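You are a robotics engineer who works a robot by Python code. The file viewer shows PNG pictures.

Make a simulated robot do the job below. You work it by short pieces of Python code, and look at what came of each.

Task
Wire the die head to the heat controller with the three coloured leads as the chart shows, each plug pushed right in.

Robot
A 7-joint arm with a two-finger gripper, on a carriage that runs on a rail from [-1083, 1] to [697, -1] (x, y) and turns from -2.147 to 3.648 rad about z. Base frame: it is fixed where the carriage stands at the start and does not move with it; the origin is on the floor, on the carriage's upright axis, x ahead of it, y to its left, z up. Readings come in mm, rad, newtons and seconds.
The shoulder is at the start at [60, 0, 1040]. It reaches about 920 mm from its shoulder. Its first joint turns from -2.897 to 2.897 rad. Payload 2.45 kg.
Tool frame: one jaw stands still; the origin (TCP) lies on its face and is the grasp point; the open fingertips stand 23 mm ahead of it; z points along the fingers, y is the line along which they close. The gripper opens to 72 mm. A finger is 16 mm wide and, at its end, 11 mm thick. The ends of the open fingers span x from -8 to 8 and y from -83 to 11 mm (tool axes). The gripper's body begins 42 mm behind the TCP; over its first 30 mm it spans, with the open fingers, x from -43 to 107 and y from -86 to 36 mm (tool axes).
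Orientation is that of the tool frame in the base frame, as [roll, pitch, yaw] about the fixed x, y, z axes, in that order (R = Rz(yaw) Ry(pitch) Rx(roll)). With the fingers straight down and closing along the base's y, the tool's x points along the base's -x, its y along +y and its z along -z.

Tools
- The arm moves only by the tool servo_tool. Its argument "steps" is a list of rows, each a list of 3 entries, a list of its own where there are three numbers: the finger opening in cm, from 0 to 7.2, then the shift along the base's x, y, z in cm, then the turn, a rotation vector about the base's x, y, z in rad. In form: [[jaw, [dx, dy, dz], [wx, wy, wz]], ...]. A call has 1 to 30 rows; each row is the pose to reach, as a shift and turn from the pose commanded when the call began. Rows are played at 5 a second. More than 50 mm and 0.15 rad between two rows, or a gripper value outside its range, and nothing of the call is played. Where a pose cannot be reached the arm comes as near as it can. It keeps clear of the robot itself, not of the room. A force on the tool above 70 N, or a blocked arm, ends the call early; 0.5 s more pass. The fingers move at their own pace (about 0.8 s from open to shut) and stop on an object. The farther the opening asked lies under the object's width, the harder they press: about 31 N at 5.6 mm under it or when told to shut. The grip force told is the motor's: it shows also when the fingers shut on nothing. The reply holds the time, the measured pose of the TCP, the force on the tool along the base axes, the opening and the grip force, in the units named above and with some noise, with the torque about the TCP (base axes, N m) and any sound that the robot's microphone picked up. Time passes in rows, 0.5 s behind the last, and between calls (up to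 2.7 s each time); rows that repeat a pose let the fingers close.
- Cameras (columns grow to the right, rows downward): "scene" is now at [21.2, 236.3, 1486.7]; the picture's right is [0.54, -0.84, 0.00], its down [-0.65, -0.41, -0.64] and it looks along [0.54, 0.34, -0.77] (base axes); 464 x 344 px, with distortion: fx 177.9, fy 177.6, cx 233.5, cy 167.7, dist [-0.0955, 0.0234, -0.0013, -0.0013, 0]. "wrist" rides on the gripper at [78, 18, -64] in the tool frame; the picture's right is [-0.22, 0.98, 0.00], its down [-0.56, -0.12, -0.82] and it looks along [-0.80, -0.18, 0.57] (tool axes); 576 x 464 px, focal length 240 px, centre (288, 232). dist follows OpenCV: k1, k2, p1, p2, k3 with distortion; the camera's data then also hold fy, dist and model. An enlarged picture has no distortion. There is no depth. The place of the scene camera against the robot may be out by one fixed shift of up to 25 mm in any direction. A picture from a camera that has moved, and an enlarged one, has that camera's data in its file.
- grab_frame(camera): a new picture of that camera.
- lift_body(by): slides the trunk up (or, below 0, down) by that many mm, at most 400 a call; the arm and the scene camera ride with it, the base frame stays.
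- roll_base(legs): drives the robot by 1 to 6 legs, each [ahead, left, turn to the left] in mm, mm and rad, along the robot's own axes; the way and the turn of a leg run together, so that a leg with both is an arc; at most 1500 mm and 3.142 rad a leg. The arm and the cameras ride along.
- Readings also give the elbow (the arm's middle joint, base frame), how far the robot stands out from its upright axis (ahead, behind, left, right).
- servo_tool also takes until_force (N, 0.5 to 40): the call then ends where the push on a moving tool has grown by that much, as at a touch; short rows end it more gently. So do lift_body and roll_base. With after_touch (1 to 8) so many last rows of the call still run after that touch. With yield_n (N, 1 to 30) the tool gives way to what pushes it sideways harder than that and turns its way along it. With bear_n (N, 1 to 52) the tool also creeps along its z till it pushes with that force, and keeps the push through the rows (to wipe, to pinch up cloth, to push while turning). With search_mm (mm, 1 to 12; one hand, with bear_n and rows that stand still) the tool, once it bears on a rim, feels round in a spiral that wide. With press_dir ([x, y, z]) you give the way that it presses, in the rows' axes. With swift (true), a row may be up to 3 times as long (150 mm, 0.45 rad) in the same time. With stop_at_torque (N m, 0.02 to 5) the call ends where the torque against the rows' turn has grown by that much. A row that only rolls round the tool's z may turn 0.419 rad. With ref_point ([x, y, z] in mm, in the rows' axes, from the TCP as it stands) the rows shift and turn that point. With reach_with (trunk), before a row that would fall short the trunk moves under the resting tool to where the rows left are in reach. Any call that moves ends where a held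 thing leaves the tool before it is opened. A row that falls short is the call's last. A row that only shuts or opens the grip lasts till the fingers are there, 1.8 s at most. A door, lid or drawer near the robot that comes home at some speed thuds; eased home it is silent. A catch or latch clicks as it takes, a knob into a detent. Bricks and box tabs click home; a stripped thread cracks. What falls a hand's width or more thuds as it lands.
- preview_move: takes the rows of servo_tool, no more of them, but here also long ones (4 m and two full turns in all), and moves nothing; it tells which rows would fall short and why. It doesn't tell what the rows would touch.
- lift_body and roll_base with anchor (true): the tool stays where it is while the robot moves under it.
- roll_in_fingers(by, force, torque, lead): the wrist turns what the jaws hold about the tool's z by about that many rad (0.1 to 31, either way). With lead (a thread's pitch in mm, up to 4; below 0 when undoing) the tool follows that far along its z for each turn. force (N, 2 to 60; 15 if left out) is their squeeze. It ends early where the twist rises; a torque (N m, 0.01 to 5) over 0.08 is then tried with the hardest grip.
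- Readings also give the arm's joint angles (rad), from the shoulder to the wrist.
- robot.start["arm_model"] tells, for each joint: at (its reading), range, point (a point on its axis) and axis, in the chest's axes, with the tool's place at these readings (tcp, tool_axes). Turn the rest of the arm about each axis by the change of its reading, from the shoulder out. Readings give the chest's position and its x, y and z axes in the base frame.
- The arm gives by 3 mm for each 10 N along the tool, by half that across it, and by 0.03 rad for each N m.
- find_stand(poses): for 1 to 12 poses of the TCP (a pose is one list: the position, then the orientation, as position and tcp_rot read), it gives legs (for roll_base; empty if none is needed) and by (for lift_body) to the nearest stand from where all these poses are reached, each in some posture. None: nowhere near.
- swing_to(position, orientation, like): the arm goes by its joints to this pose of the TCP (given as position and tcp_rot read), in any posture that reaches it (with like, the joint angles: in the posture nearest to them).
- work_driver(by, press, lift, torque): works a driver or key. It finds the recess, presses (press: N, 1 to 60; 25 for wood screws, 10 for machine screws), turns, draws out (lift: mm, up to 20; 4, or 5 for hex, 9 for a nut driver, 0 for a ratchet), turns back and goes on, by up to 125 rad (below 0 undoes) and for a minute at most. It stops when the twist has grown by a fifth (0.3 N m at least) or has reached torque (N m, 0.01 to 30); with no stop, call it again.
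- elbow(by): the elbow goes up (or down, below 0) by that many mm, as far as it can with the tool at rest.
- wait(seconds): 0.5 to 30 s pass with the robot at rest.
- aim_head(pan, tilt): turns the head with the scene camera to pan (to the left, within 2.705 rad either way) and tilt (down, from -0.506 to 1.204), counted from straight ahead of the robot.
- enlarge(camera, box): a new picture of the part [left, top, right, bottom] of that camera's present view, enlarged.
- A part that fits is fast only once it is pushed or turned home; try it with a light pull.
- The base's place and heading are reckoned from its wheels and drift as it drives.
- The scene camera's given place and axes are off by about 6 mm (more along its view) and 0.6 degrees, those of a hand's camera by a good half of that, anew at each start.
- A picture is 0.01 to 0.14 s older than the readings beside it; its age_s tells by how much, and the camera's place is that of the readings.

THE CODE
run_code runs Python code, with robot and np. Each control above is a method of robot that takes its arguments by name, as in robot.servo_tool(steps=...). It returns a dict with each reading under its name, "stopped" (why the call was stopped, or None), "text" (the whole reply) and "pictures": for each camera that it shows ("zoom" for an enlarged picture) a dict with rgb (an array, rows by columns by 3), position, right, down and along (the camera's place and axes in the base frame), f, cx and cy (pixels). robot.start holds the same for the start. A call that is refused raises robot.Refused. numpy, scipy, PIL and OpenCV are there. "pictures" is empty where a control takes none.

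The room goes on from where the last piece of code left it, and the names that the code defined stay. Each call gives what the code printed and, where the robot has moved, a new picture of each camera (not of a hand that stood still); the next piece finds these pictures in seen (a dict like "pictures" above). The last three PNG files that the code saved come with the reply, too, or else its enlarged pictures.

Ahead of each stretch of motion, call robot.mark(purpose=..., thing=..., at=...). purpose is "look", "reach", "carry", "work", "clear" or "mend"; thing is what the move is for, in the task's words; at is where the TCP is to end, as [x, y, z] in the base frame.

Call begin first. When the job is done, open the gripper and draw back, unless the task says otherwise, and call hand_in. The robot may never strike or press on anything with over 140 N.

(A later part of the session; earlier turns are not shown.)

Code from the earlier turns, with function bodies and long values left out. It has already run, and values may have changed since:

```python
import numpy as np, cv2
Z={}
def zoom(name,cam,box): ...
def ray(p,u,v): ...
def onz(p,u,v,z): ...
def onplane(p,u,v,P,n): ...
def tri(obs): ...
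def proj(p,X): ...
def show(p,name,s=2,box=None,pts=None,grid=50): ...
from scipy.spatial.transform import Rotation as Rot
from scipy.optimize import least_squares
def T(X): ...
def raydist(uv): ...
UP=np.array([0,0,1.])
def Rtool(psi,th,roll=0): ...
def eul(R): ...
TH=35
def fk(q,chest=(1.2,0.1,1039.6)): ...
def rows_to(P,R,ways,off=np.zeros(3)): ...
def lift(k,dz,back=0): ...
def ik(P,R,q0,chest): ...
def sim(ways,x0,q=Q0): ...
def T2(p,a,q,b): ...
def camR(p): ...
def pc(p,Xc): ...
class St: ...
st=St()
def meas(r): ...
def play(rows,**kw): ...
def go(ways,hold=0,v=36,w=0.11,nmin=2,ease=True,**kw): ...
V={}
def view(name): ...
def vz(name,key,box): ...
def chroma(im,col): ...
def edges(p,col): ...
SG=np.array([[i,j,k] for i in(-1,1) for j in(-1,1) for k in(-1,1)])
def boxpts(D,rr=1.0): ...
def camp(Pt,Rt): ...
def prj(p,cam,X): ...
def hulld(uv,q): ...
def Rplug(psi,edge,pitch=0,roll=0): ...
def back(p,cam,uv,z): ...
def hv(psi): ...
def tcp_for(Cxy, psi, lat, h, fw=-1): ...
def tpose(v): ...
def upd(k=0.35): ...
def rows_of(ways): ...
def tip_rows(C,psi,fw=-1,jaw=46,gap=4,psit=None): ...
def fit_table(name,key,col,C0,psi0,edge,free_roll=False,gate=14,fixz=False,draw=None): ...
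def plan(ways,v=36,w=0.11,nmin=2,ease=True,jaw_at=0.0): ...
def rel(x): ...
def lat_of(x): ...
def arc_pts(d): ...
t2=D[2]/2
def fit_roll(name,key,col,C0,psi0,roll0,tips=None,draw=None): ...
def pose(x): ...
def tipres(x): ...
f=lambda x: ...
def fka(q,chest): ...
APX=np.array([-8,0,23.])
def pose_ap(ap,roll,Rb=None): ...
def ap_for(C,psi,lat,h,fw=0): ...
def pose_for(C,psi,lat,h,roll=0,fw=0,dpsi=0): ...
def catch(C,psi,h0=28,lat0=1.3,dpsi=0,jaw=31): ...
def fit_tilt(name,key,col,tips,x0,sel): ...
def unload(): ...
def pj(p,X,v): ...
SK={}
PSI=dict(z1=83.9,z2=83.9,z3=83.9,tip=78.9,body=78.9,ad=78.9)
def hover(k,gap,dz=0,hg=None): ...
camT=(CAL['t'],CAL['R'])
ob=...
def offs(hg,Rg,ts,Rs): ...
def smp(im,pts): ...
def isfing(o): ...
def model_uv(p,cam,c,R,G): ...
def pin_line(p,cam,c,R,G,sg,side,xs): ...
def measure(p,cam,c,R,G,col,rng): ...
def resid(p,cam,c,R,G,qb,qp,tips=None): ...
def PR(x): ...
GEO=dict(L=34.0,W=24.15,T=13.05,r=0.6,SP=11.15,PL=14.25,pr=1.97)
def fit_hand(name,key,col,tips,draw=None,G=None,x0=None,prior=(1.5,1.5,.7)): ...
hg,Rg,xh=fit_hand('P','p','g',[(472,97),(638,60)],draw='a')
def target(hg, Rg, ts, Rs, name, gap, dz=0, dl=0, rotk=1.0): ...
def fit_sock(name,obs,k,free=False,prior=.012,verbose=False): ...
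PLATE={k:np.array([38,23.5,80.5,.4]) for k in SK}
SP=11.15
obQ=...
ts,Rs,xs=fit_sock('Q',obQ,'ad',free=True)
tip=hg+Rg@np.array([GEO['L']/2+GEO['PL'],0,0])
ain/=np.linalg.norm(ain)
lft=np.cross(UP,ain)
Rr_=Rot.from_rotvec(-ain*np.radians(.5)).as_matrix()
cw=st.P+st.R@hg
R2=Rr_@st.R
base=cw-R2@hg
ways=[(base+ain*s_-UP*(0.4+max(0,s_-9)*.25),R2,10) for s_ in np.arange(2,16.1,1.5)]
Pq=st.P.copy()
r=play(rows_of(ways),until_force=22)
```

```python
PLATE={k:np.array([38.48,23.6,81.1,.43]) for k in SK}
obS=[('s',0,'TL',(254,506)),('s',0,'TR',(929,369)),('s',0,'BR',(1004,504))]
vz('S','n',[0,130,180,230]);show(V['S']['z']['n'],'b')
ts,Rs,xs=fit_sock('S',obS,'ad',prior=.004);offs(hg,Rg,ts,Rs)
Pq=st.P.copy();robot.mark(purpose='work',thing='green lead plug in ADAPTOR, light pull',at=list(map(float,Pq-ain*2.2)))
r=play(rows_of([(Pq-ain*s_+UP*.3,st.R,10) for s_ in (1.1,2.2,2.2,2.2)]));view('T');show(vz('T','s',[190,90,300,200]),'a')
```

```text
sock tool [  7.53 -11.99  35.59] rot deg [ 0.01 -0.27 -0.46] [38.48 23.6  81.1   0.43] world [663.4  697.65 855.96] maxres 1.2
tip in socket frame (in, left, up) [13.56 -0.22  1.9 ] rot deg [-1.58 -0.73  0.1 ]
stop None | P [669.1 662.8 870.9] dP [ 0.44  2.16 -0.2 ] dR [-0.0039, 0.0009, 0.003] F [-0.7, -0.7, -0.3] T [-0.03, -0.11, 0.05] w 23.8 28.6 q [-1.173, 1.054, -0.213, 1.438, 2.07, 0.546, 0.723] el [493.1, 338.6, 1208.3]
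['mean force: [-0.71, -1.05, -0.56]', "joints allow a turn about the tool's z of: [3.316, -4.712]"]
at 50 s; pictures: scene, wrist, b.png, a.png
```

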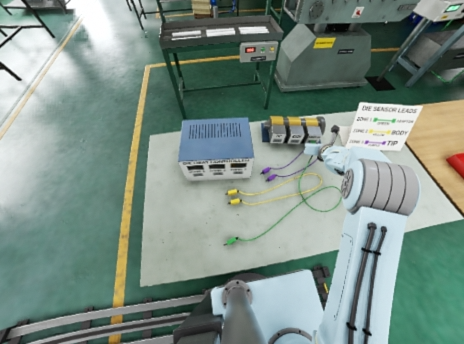

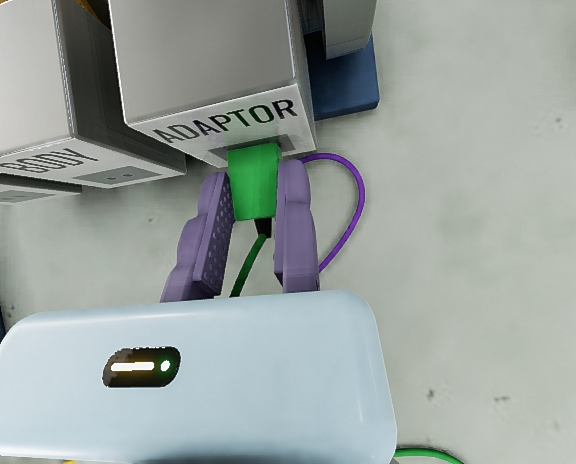

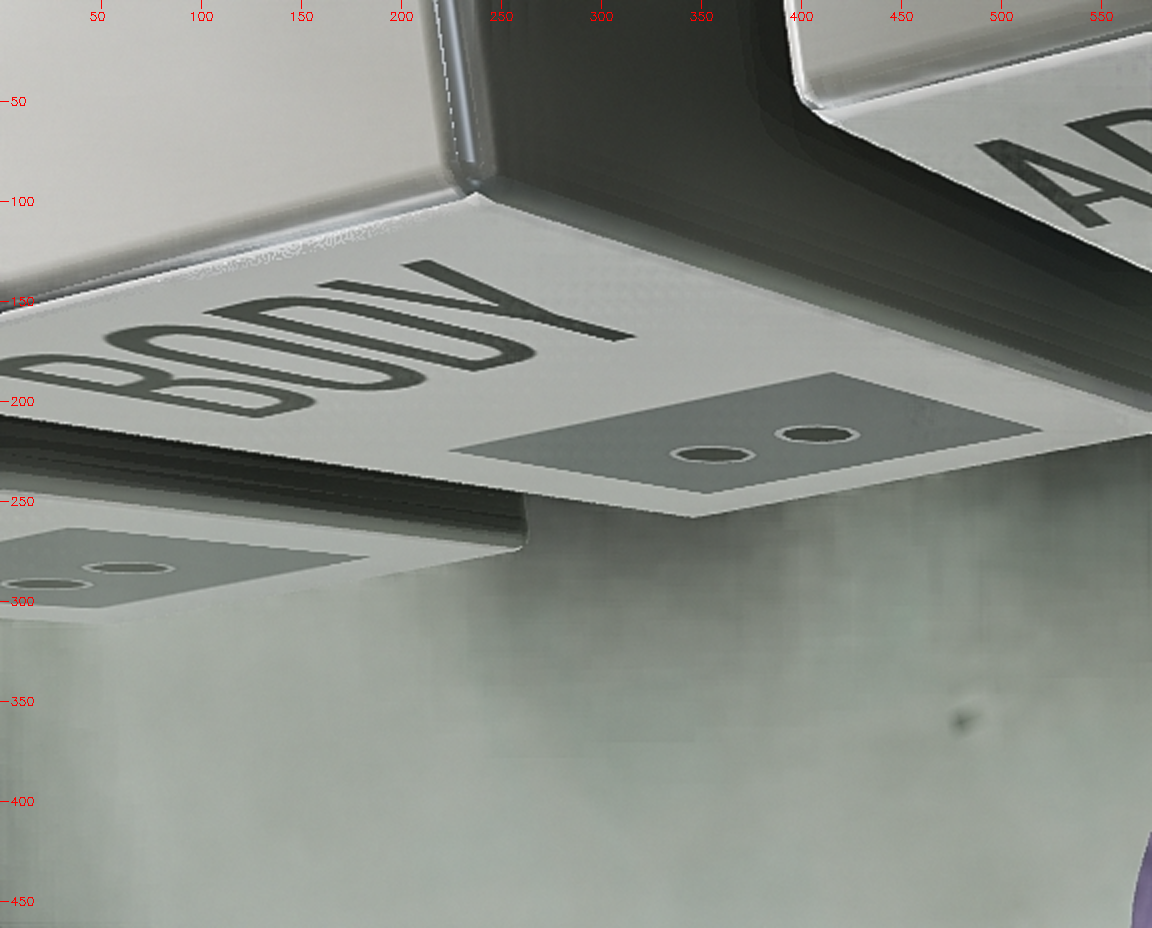

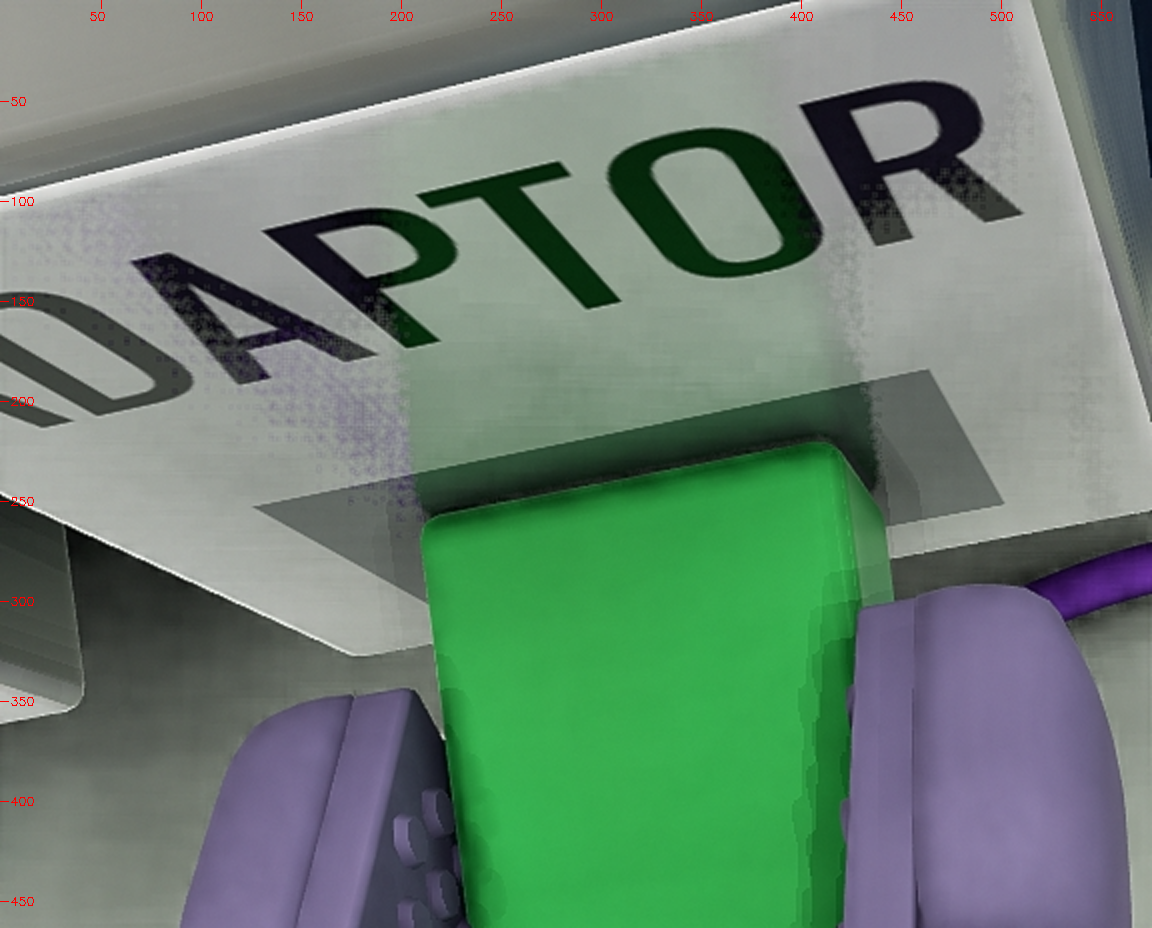

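```python
Pq=st.P.copy()
r=play(rows_of([(Pq-ain*s_,st.R,10) for s_ in (1.0,2.0,2.0,2.0)]));view('U');show(vz('U','s',[190,90,300,200]),'a')
```

```text
stop None | P [669.1 662.8 870.8] dP [ 0.84  4.12 -0.3 ] dR [-0.0007, 0.0014, 0.0016] F [0.0, 4.6, -0.5] T [0.04, -0.13, 0.0] w 23.8 29.2 q [-1.175, 1.052, -0.215, 1.442, 2.075, 0.55, 0.717] el [493.1, 338.6, 1208.3]
['mean force: [-0.55, 4.02, -0.98]', "joints allow a turn about the tool's z of: [3.316, -4.712]"]
at 51 s; pictures: scene, wrist, a.png
```

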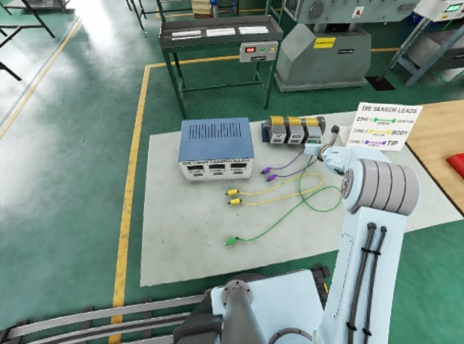

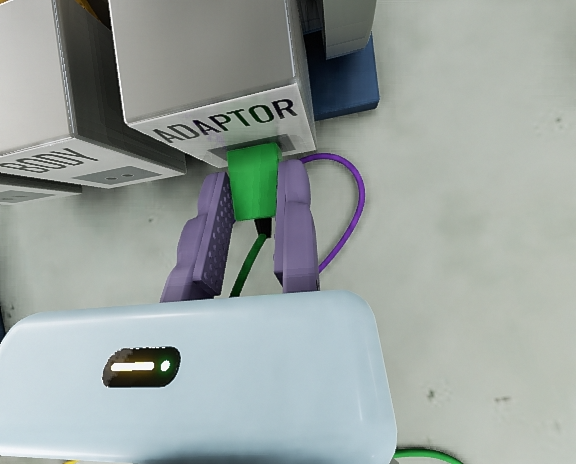

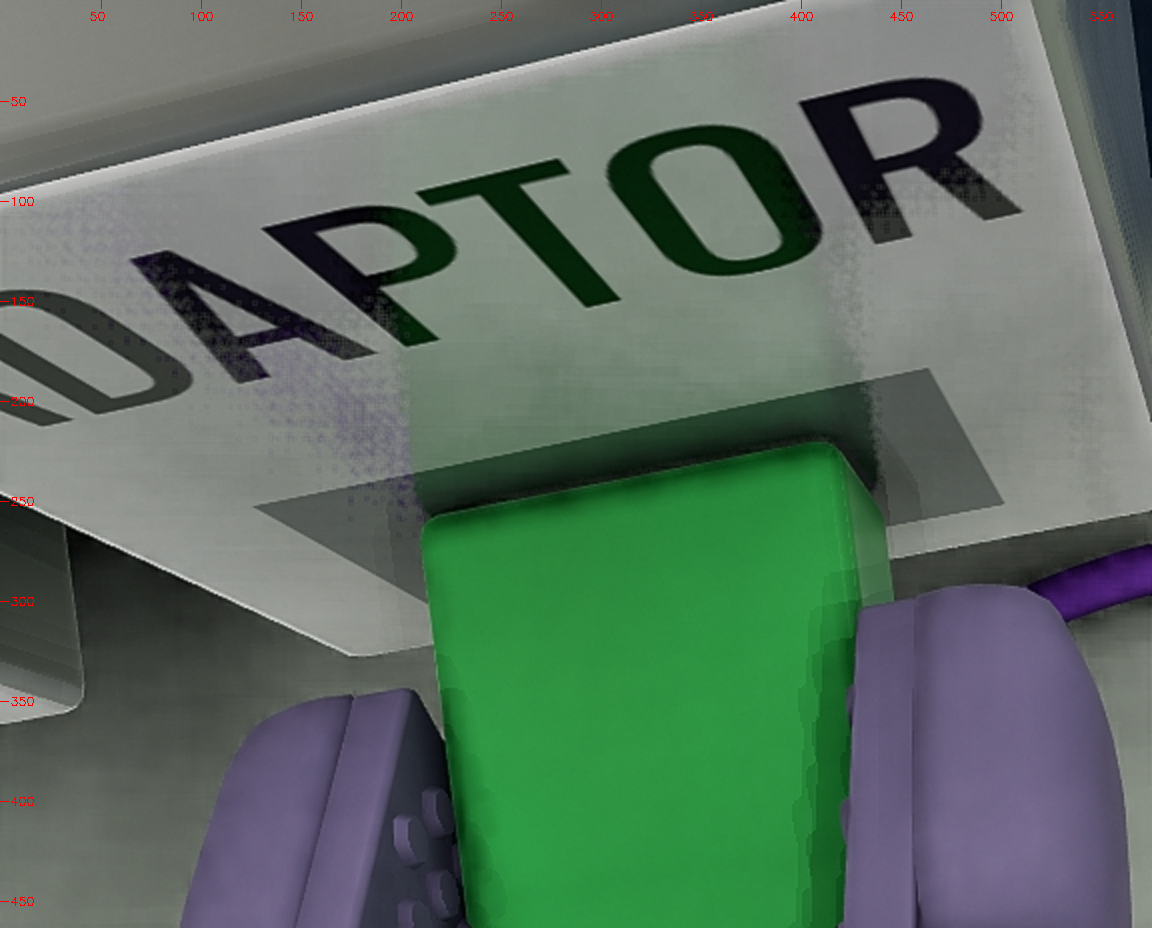

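```python
SK['ad']=np.array([663.2,697.5,856.2]);e_=np.cross(hv(78.5),UP)
for k_,i_ in (('body',1),('tip',2)): SK[k_]=SK['ad']-e_*81*i_
for k_ in ('ad','body','tip'): PSI[k_]=78.5
ROLL=-25;TZ=801.0
def release_rows(k):
    a=hv(PSI[k]);rt=np.cross(a,UP);P=st.P+a*2.0
    rows=rows_of([(P,st.R,36),(P+rt*3,st.R,36),(P+rt*4+UP*9-a*3,st.R,36),(P+rt*4+UP*26-a*12,st.R,36)])
    return rows,P+rt*4+UP*26-a*12
def chain(rows,Pend,ways,**kw):
    # rows already made, then a smooth path on from their end
    P0_=st.P.copy();st.P=Pend;more=plan(ways,**kw);st.P=P0_
    return rows+[[m[0],list(np.array(m[1])+(Pend-P0_)/10),m[2]] for m in more]
C=np.array([235,351.]);psi=197.1
rows,Pe=release_rows('ad')
Ph,Rh=pose_for(C,psi,1.3,42,ROLL,-22)
rows=chain(rows,Pe,[([620,590,935],Rtool(92,TH),31),([450,470,945],Rtool(140,TH,-8),31),([320,385,905],Rtool(187,TH,-22),31),(Ph,Rh,31,22)],v=42,w=.135)
print(len(rows),robot.preview_move(steps=rows[:30])['text'])
robot.mark(purpose='clear',thing='green lead plug in ADAPTOR',at=list(map(float,Pe)))
```

```text
27 every row is in reach
at 51 s; pictures: scene, wrist
```

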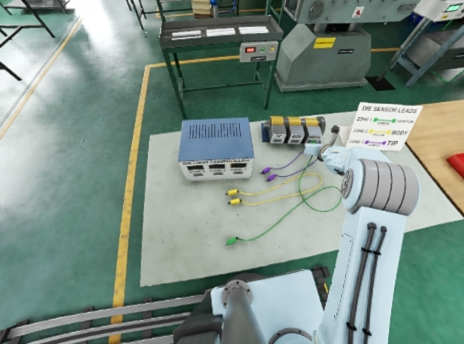

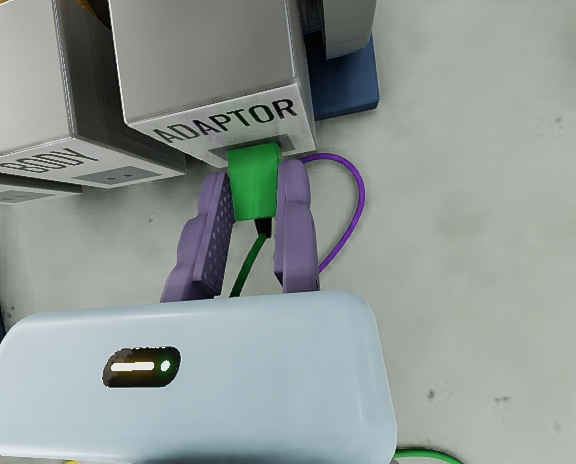

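```python
def release(k,name):
    a=hv(PSI[k]);rt=np.cross(a,UP);P=st.P+a*2.0
    ways=[(P,st.R,36),(P+rt*3,st.R,36),(P+rt*4+UP*10-a*3,st.R,36),(P+rt*3+UP*28-a*12,st.R,36),(P+UP*48-a*26,st.R,36),(P-rt*4+UP*60-a*40,st.R,36)]
    robot.mark(purpose='clear',thing=name,at=list(map(float,ways[-1][0])))
    play(rows_of(ways));upd(.7)
release('ad','green lead plug in ADAPTOR')
zoom('sg','scene',[205,110,365,270]);show(Z['sg'],'b')
```

```text
stop None | P [655.7 624.1 929.5] dP [-1.07  1.86 -1.6 ] dR [0.0003, 0.0012, 0.0006] F [0.0, -0.7, 0.2] T [0.0, -0.03, 0.01] w 36.0 0.0 q [-1.175, 0.876, -0.222, 1.632, 2.053, 0.569, 0.689] el [479.5, 306.8, 1270.2]
["joints allow a turn about the tool's z of: [3.316, -4.712]"]
at 52 s; pictures: scene, wrist, b.png
```

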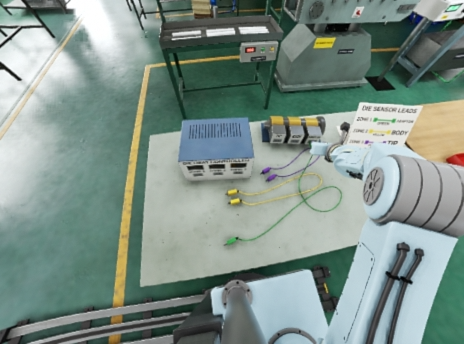

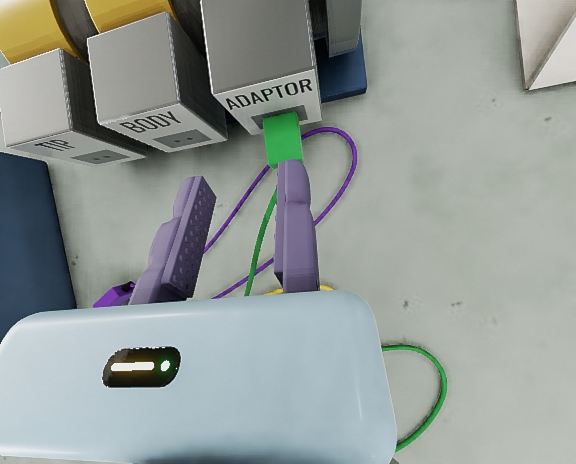

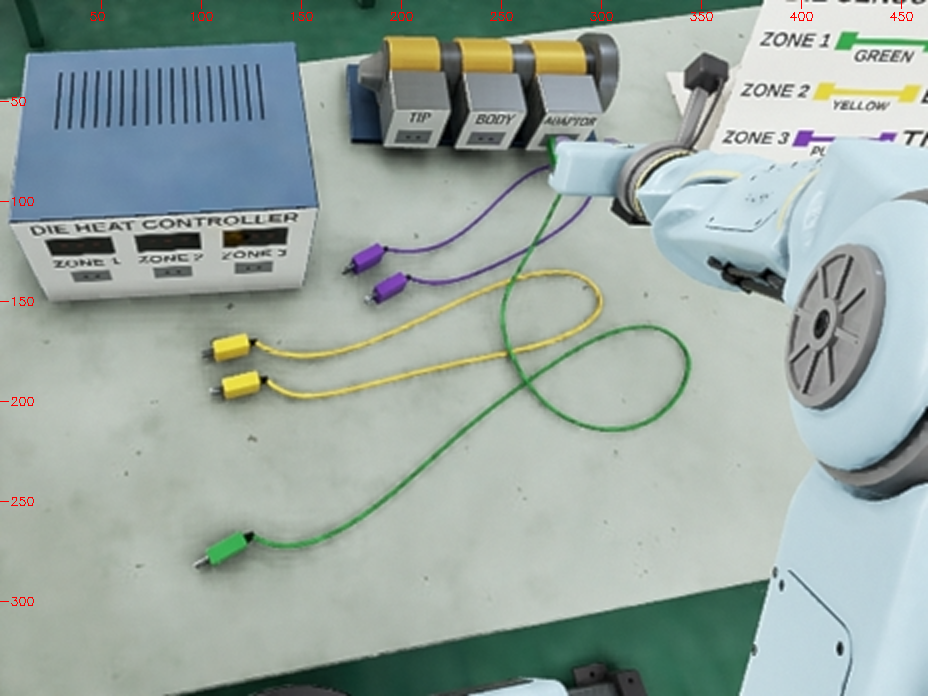

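```python
Ph,Rh=pose_for(C,psi,1.3,42,ROLL,-22)
ways=[([450,470,945],Rtool(138,TH,-8),31),([320,385,905],Rtool(187,TH,-22),31),(Ph,Rh,31,22)]
rows=plan(ways,v=42,w=.135);print(len(rows),robot.preview_move(steps=rows)['text'])
robot.mark(purpose='reach',thing='second green lead plug',at=list(map(float,Ph)))
play(rows);upd(.5);view('g1a');vz('g1a','g',[215,70,345,215]);x=fit_table('g1a','g','g',C,psi,True,draw='a');rel(x)
```

```text
23 every row is in reach
stop None | P [272.9 355.4 861.1] dP [1.18 0.47 0.2 ] dR [-0.0032, 0.0029, -0.0009] F [-0.7, 1.0, 0.5] T [0.0, 0.02, 0.0] w 30.6 0.0 q [-1.147, 0.864, 0.232, 2.3, 0.991, 0.998, -0.73] el [471.2, 308.2, 1275.7]
["joints allow a turn about the tool's z of: [4.014, -4.538]"]
fit [234.64 350.37 800.63 197.04   0.  ] n 200 med 0.21
apex [256.21 358.93 843.12] lat 1.86 fw -23.13 h 42.49
at 57 s; pictures: scene, wrist, a.png
```

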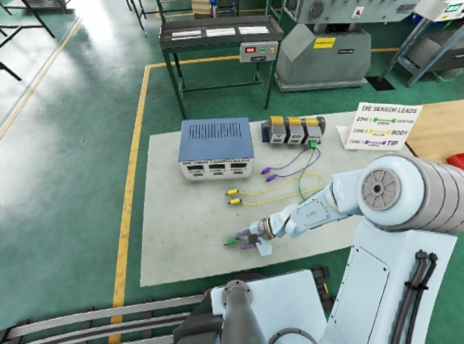

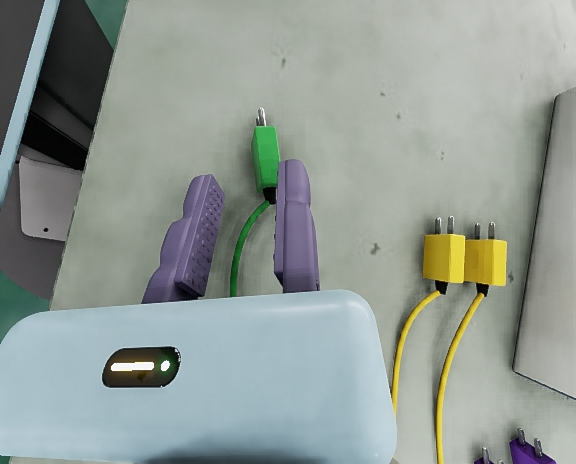

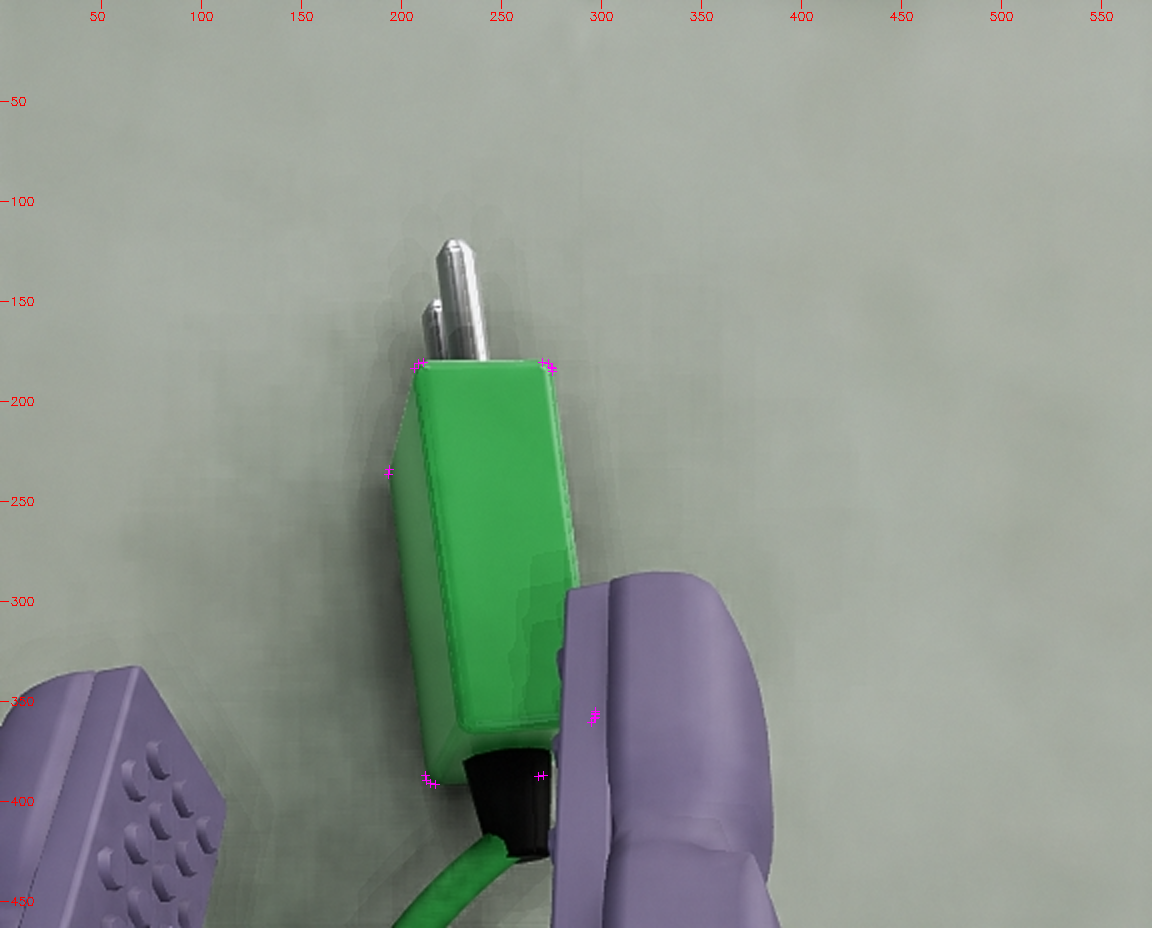

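```python
def touch_top(x,name,dpsi=0,lat0=1.3,fw=-1):
    C=x[:2];psi=x[3]
    ways=[(*pose_for(C,psi,lat0,h,ROLL,f,dpsi),31) for h,f in [(38,fw-14),(32.5,fw-6),(28.5,fw-1),(26.3,fw),(24.8,fw),(23.7,fw),(23.7,fw)]]
    robot.mark(purpose='reach',thing=name,at=list(map(float,ways[-1][0])))
    return play(rows_of(ways))
def roll_catch(x,name,dpsi=0,dh=0,fw=-1):
    C=x[:2];psi=x[3]
    ways=[(*pose_for(C,psi,t2+l,h+dh,ROLL,fw,dpsi),j) for l,h,j in [(-1.8,23.5,31),(2.5,23.3,31),(6.3,22.3,31),(9,20.3,31),(10.6,18,31),(11,17.2,31),(11,17.2,23),(11,17.2,23)]]
    robot.mark(purpose='work',thing=name+', rolled flat so its pins match the socket',at=list(map(float,ways[-1][0])))
    return play(rows_of(ways))
r=touch_top(x,'second green lead plug');view('g1b');vz('g1b','g',[215,90,345,235]);xb=fit_table('g1b','g','g',C,psi,True,draw='a');rel(xb)
```

```text
stop None | P [250.4 347.6 842.3] dP [-0.89 -0.51 -0.3 ] dR [-0.0013, 0.0021, -0.0006] F [-0.3, 0.6, 1.6] T [-0.03, -0.01, -0.02] w 30.6 0.1 q [-1.176, 0.92, 0.257, 2.32, 1.105, 0.944, -0.805] el [470.3, 322.9, 1253.8]
["joints allow a turn about the tool's z of: [4.014, -4.712]"]
fit [235.34 350.14 801.44 197.11   0.  ] n 164 med 0.24
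apex [235.22 351.91 824.7 ] lat 1.72 fw -0.41 h 23.26
at 59 s; pictures: scene, wrist, a.png
```

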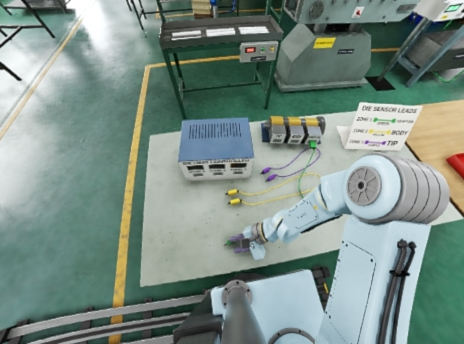

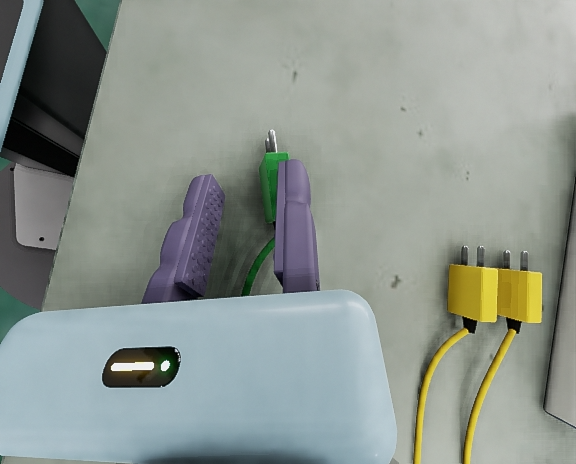

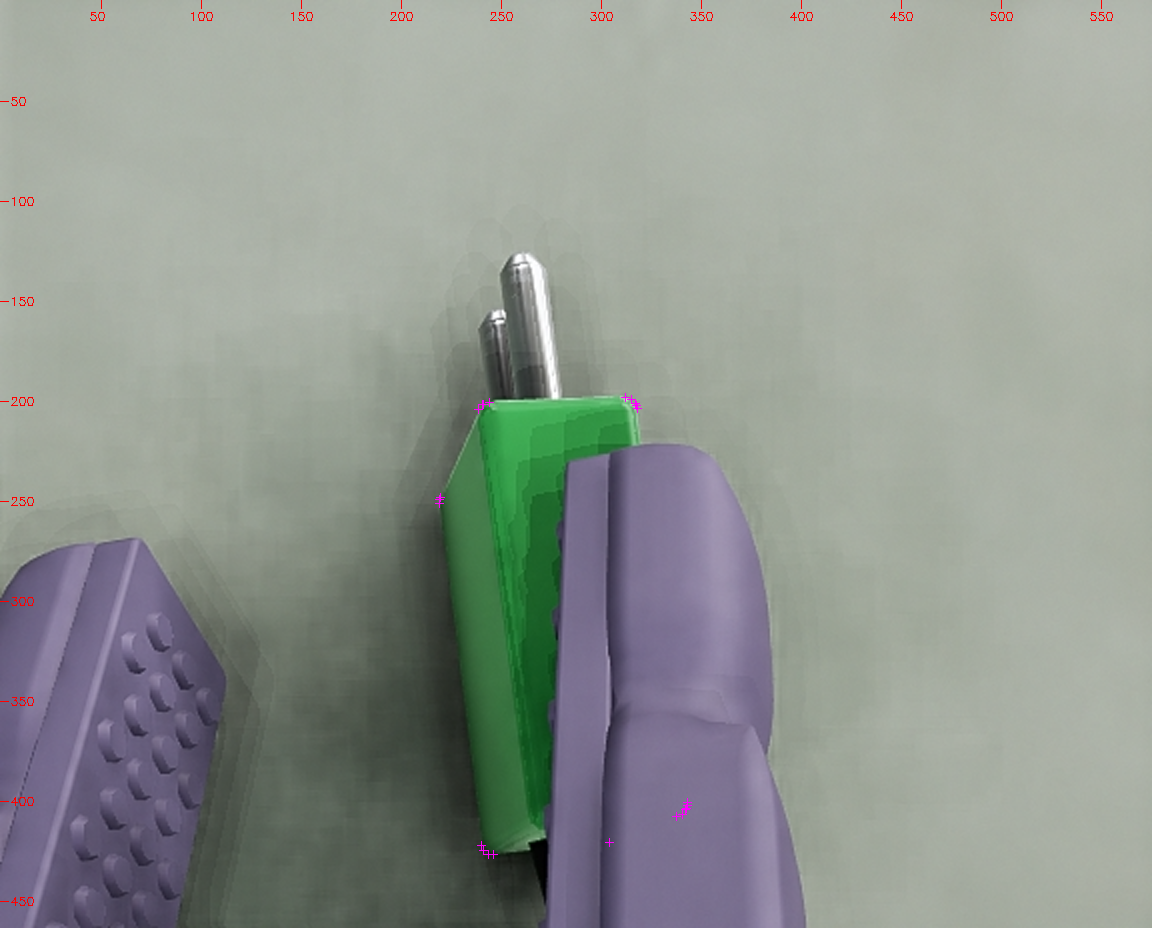

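```python
r=roll_catch(xb,'second green lead plug');view('g1c');show(vz('g1c','g',[200,100,330,245]),'a')
```

```text
stop None | P [246.3 362.8 837.7] dP [-0.91 -0.63  1.6 ] dR [-0.0025, 0.0022, 0.0] F [0.3, 0.1, 0.1] T [-0.01, -0.04, 0.0] w 22.6 0.0 q [-1.196, 0.941, 0.258, 2.271, 1.098, 0.946, -0.77] el [462.2, 329.5, 1249.8]
['mean force: [0.46, 0.02, 0.17]', "joints allow a turn about the tool's z of: [4.014, -4.712]"]
at 61 s; pictures: scene, wrist, a.png
```

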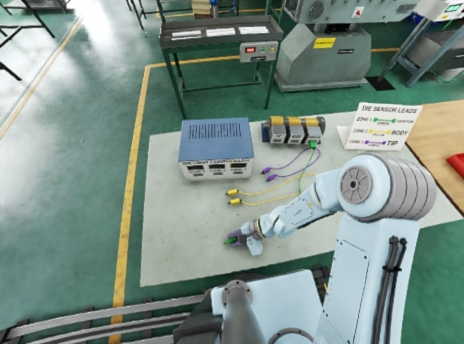

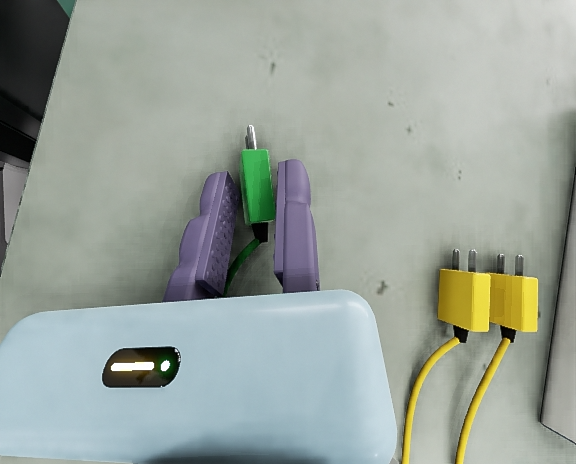

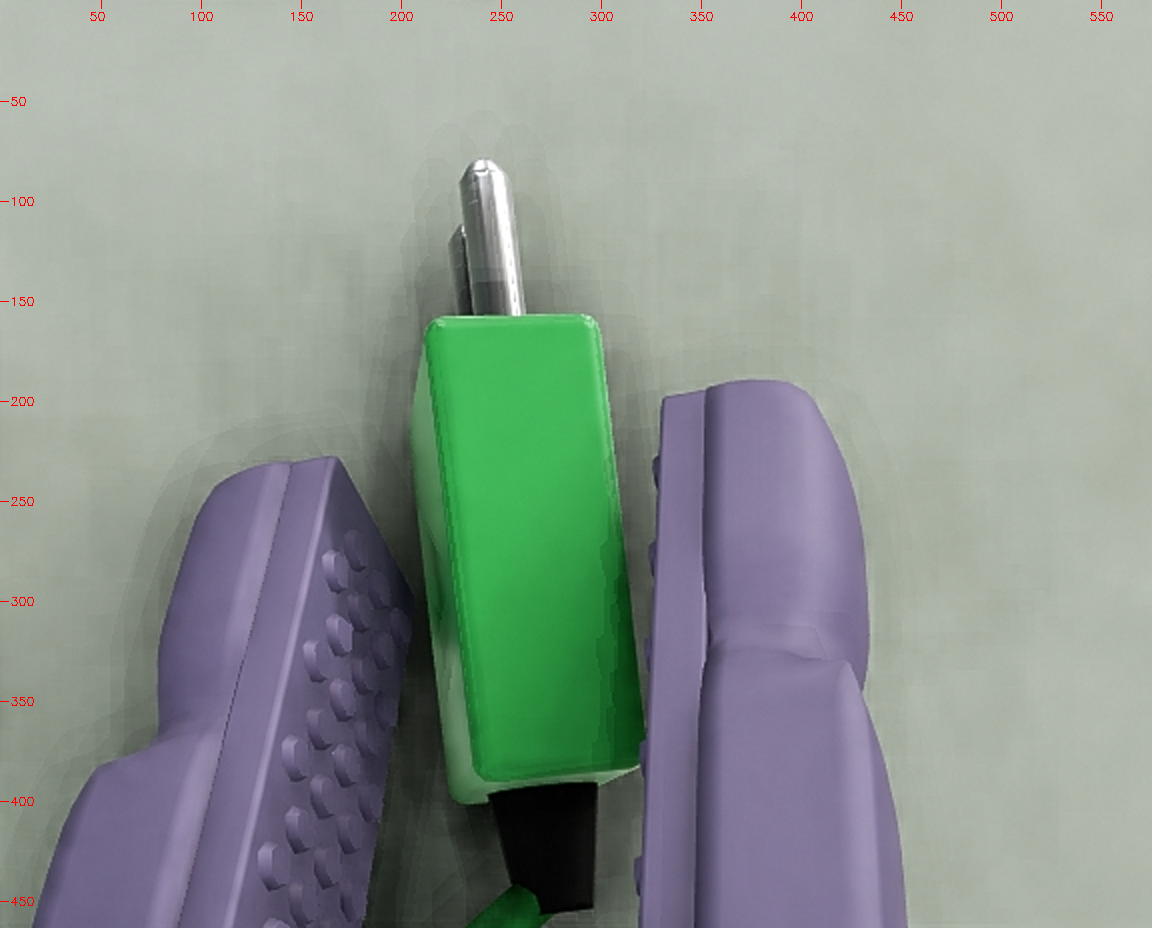

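```python
xc=fit_table('g1c','g','g',C+Rtool(psi,TH)[:2,1]*4,psi,True,draw='a');rel(xc)
print('moved',(xc[:2]-xb[:2])@Rtool(psi,TH)[:2,1],'moving apex',(st.P+st.R@np.array([-8,-22.6,23]))[2]-xc[2])
for nm in ('g1a','g1b','g1c'):
    v=V[nm];p=v['z']['g'];cam=camp(*tpose(v));xx=np.array([xc[0],xc[1],813,197,0,0]) if nm=='g1c' else np.array([235,350.3,813,197,0,0.])
    for rng in (10,5,3):
        qb,qp=measure(p,cam,*PR(xx),GEO,'g',rng);xx=least_squares(lambda y:np.r_[resid(p,cam,*PR(y),GEO,qb,qp),y[4:]/.15],xx,loss='soft_l1',f_scale=.5).x
    print(nm,xx,'apex h',(v['Pc']+v['Rc']@APX)[2]-(xx[2]-12.07),'reading',(v['Pm']+v['Rm']@APX)[2])
```

```text
fit [235.09 353.81 800.65 196.38   0.  ] n 244 med 0.29
apex [231.13 367.21 818.2 ] lat 13.97 fw 0.02 h 17.55
moved 3.581548563801166 moving apex 8.002958133642096
g1a [235.04 350.33 814.15 197.14   0.9    0.07] apex h 41.03488802038248 reading 843.2388602911362
g1b [235.33 350.04 813.98 196.79   1.13   0.01] apex h 22.788808016447433 reading 824.4326616612549
g1c [235.38 353.71 813.94 196.13   0.03   0.  ] apex h 16.3256684397694 reading 819.8309017000387
at 61 s; pictures: a.png
```

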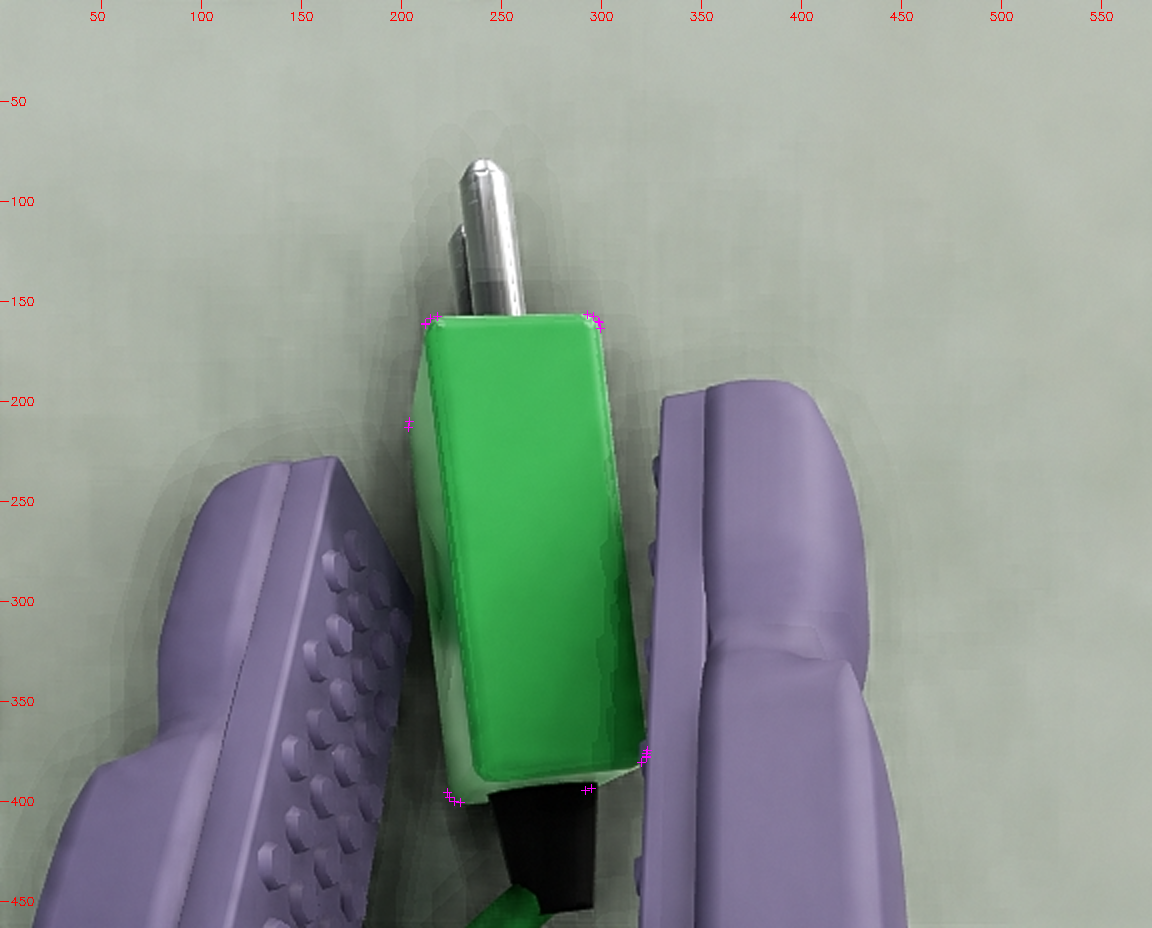

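```python
JW=26.3
def catch_ways(x,dpsi=0,fw=-1,dh=0):
    C=x[:2];psi=x[3]
    pts=[(1.3,26.3,JW),(1.3,23.8,JW),(1.3,22.2,JW)]+[(t2+l,h,j) for l,h,j in [(-2.2,22.0,JW),(1.8,22.0,JW),(5.3,21.4,JW),(8,19.8,JW),(9.6,17.7,JW),(10.2,16.1,JW),(10.2,16.1,22.5),(10.2,16.1,22.5)]]
    return [(*pose_for(C,psi,l,h+dh,ROLL,fw,dpsi),j) for l,h,j in pts]
ways=[(*pose_for(xc[:2],xc[3],l,h,ROLL,-.5),JW) for l,h in [(12.8,23),(9,28),(3,29)]]+catch_ways(xc)
robot.mark(purpose='mend',thing='second green lead plug, rolled flat so its pins match the socket',at=list(map(float,ways[-1][0])))
r=play(rows_of(ways));view('g1d');show(vz('g1d','g',[200,100,330,245]),'a')
```

```text
stop None | P [247.4 365.5 838. ] dP [ 0.05 -0.68  3.  ] dR [-0.0011, 0.0082, 0.0028] F [1.8, -0.3, 10.6] T [-0.12, 0.1, -0.05] w 23.1 7.2 q [-1.197, 0.939, 0.251, 2.264, 1.094, 0.963, -0.77] el [464.4, 329.6, 1251.7]
['mean force: [1.48, -2.15, 12.99]', "joints allow a turn about the tool's z of: [4.014, -4.712]"]
at 65 s; pictures: scene, wrist, a.png
```

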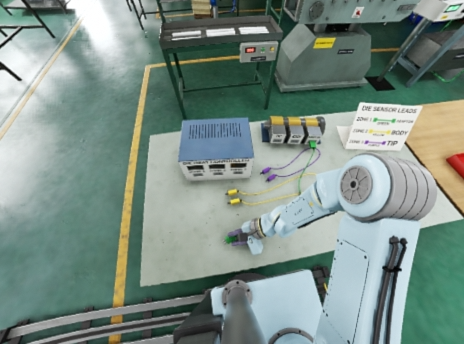

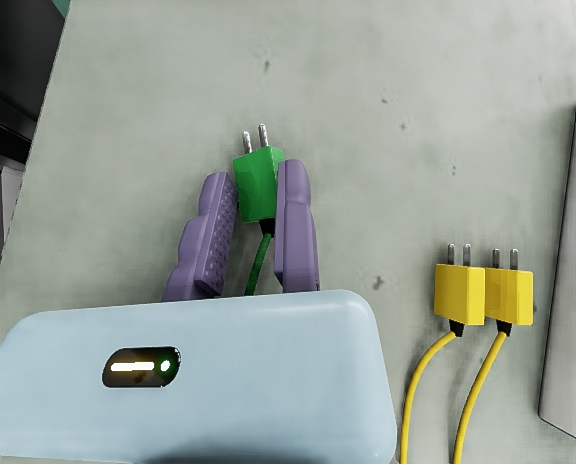

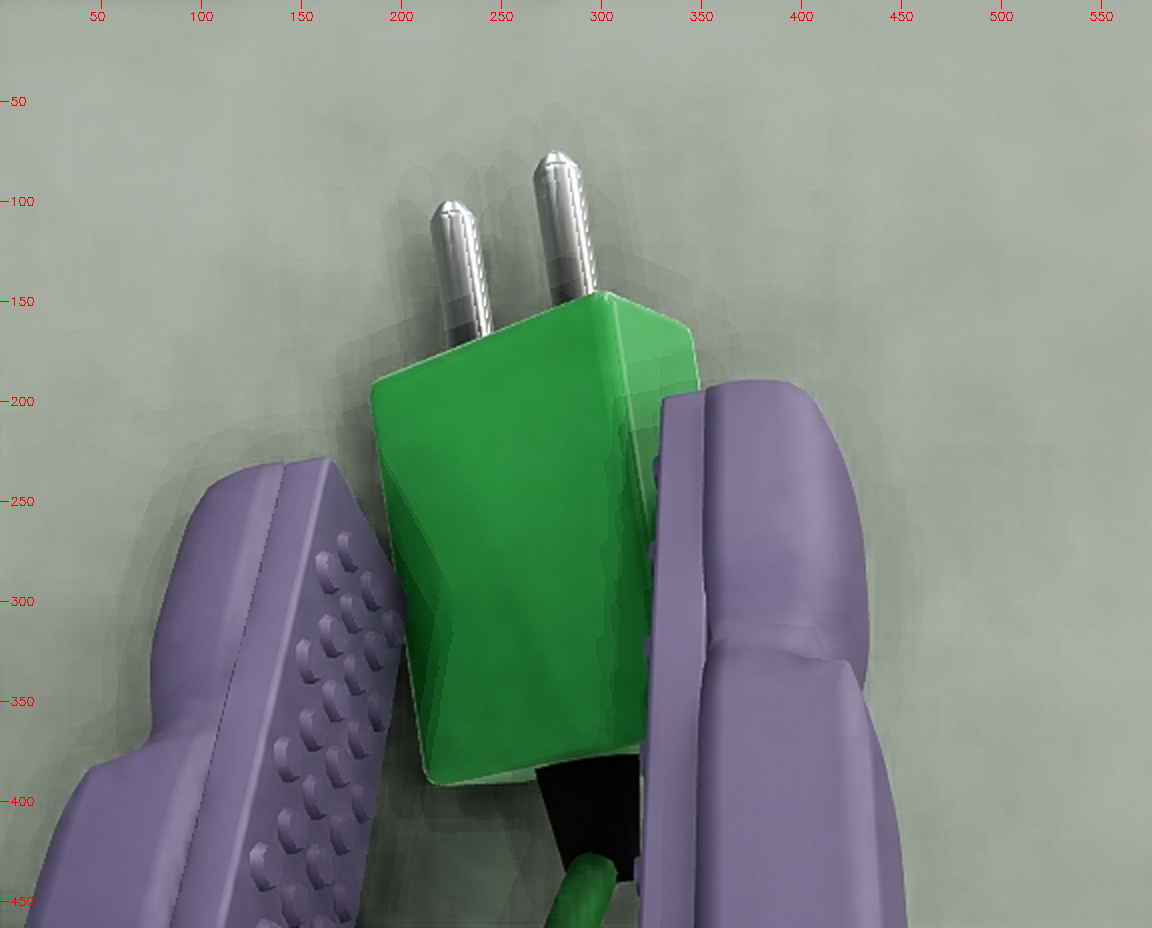

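```python
def fit_free(name,key,col,tips,x0,draw=None,loaded=True):
    v=V[name];p=v['z'][key];Pt,Rt_=(v['Pm'],v['Rm']) if loaded else tpose(v);cam=camp(Pt,Rt_);G=GEO;x=np.array(x0,float)
    def tipr(x):
        c_,R_=PR(x);X=np.array([[G['L']/2+G['PL'],-G['SP']/2,0],[G['L']/2+G['PL'],G['SP']/2,0]])@R_.T+c_;return (prj(p,cam,X)-(np.array(tips)+.5)/2).ravel()
    xx=x.copy();x=least_squares(lambda y:np.r_[tipr(y),(y-xx)*[.1,.1,1,3,5,.05]],x).x
    for rng in (12,6,3.5):
        qb,qp=measure(p,cam,*PR(x),G,col,rng);x=least_squares(lambda y:np.r_[resid(p,cam,*PR(y),G,qb,qp,tips),y[4]/1.],x,loss='soft_l1',f_scale=.6).x
    c_,R_=PR(x);zb=(boxpts([34,24.15,13.05],.6)@R_.T+c_)[:,2].min()
    print('pose',x,'low',round(zb,2),'tipres',tipr(x))
    for nm,y_ in (('fixed',0),('moving',-v['w'])):
        X=Pt+Rt_@(APX+[0,y_,0]);print(nm,'apex in plug',R_.T@(X-c_),'h',round(X[2]-zb,2))
    if draw:
        X=np.array([[sx*16.8,sy*11.9,sz*6.3] for sx,sy,sz in SG])@R_.T+c_;show(p,draw,pts=np.r_[prj(p,cam,X),qb[::3]]-.5)
    return x
xf=fit_free('g1d','g','g',[(451,204),(555,155)],[233,358,815,197,0,48],'a')
```

```text
pose [233.02 358.78 815.69 197.86  -0.04  43.22] low 802.67 tipres [-0.3  -0.04 -0.08 -0.38]
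fixed apex in plug [-1.55 10.63  4.67] h 17.56
moving apex in plug [ -0.99 -10.83  -3.86] h 7.77
at 65 s; pictures: a.png
```

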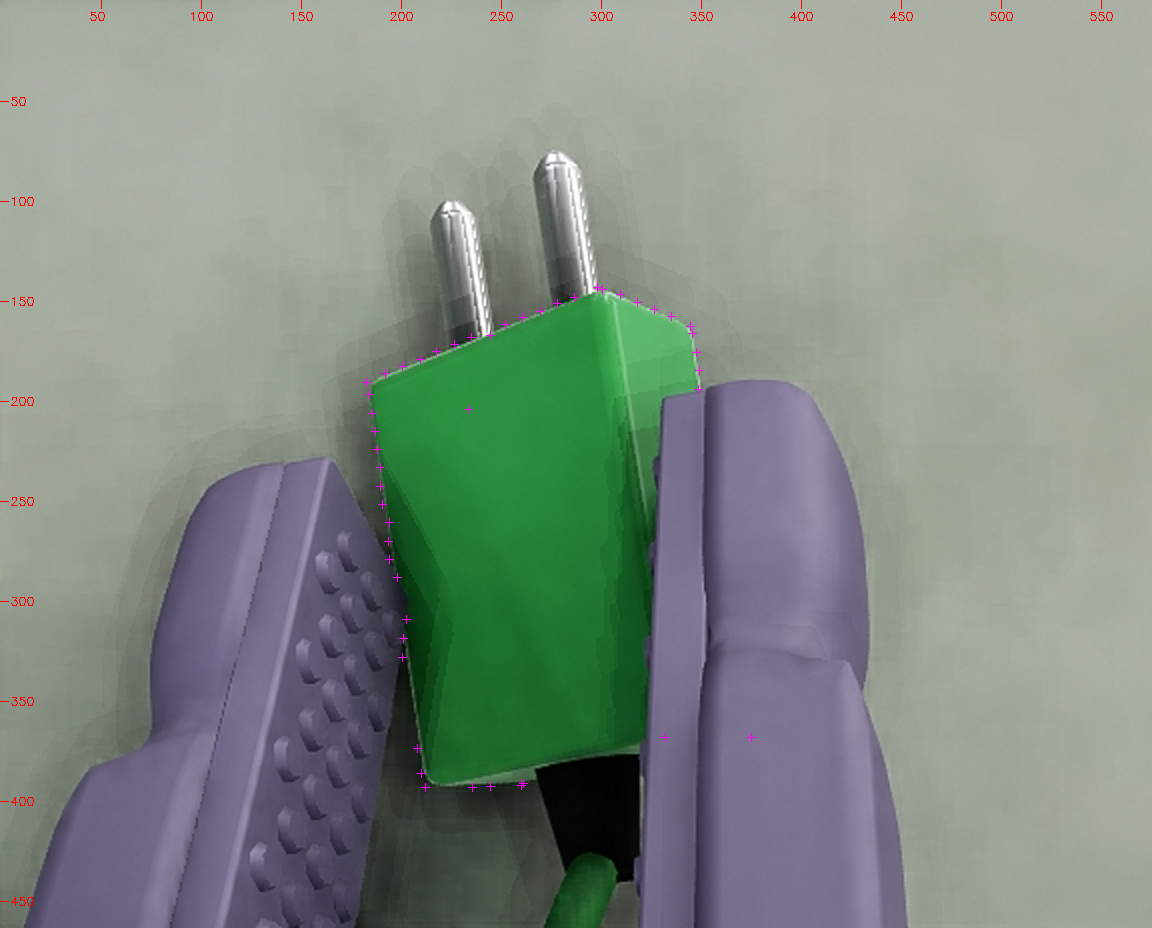

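```python
Pq=st.P.copy()
r=play(rows_of([(Pq-UP*.4,st.R,28),(Pq-UP*1.3,st.R,28),(Pq-UP*1.6,st.R,22.5),(Pq-UP*1.6,st.R,22.5)]));view('g1e');show(vz('g1e','g',[200,100,330,245]),'a')
```

```text
stop None | P [246.4 366.5 833.8] dP [-0.95  0.32  0.4 ] dR [-0.005, 0.001, 0.0037] F [0.3, 0.6, 0.4] T [0.01, 0.0, 0.0] w 26.3 18.0 q [-1.203, 0.944, 0.25, 2.262, 1.103, 0.953, -0.77] el [463.3, 330.5, 1251.6]
["joints allow a turn about the tool's z of: [4.014, -4.712]"]
at 67 s; pictures: scene, wrist, a.png
```

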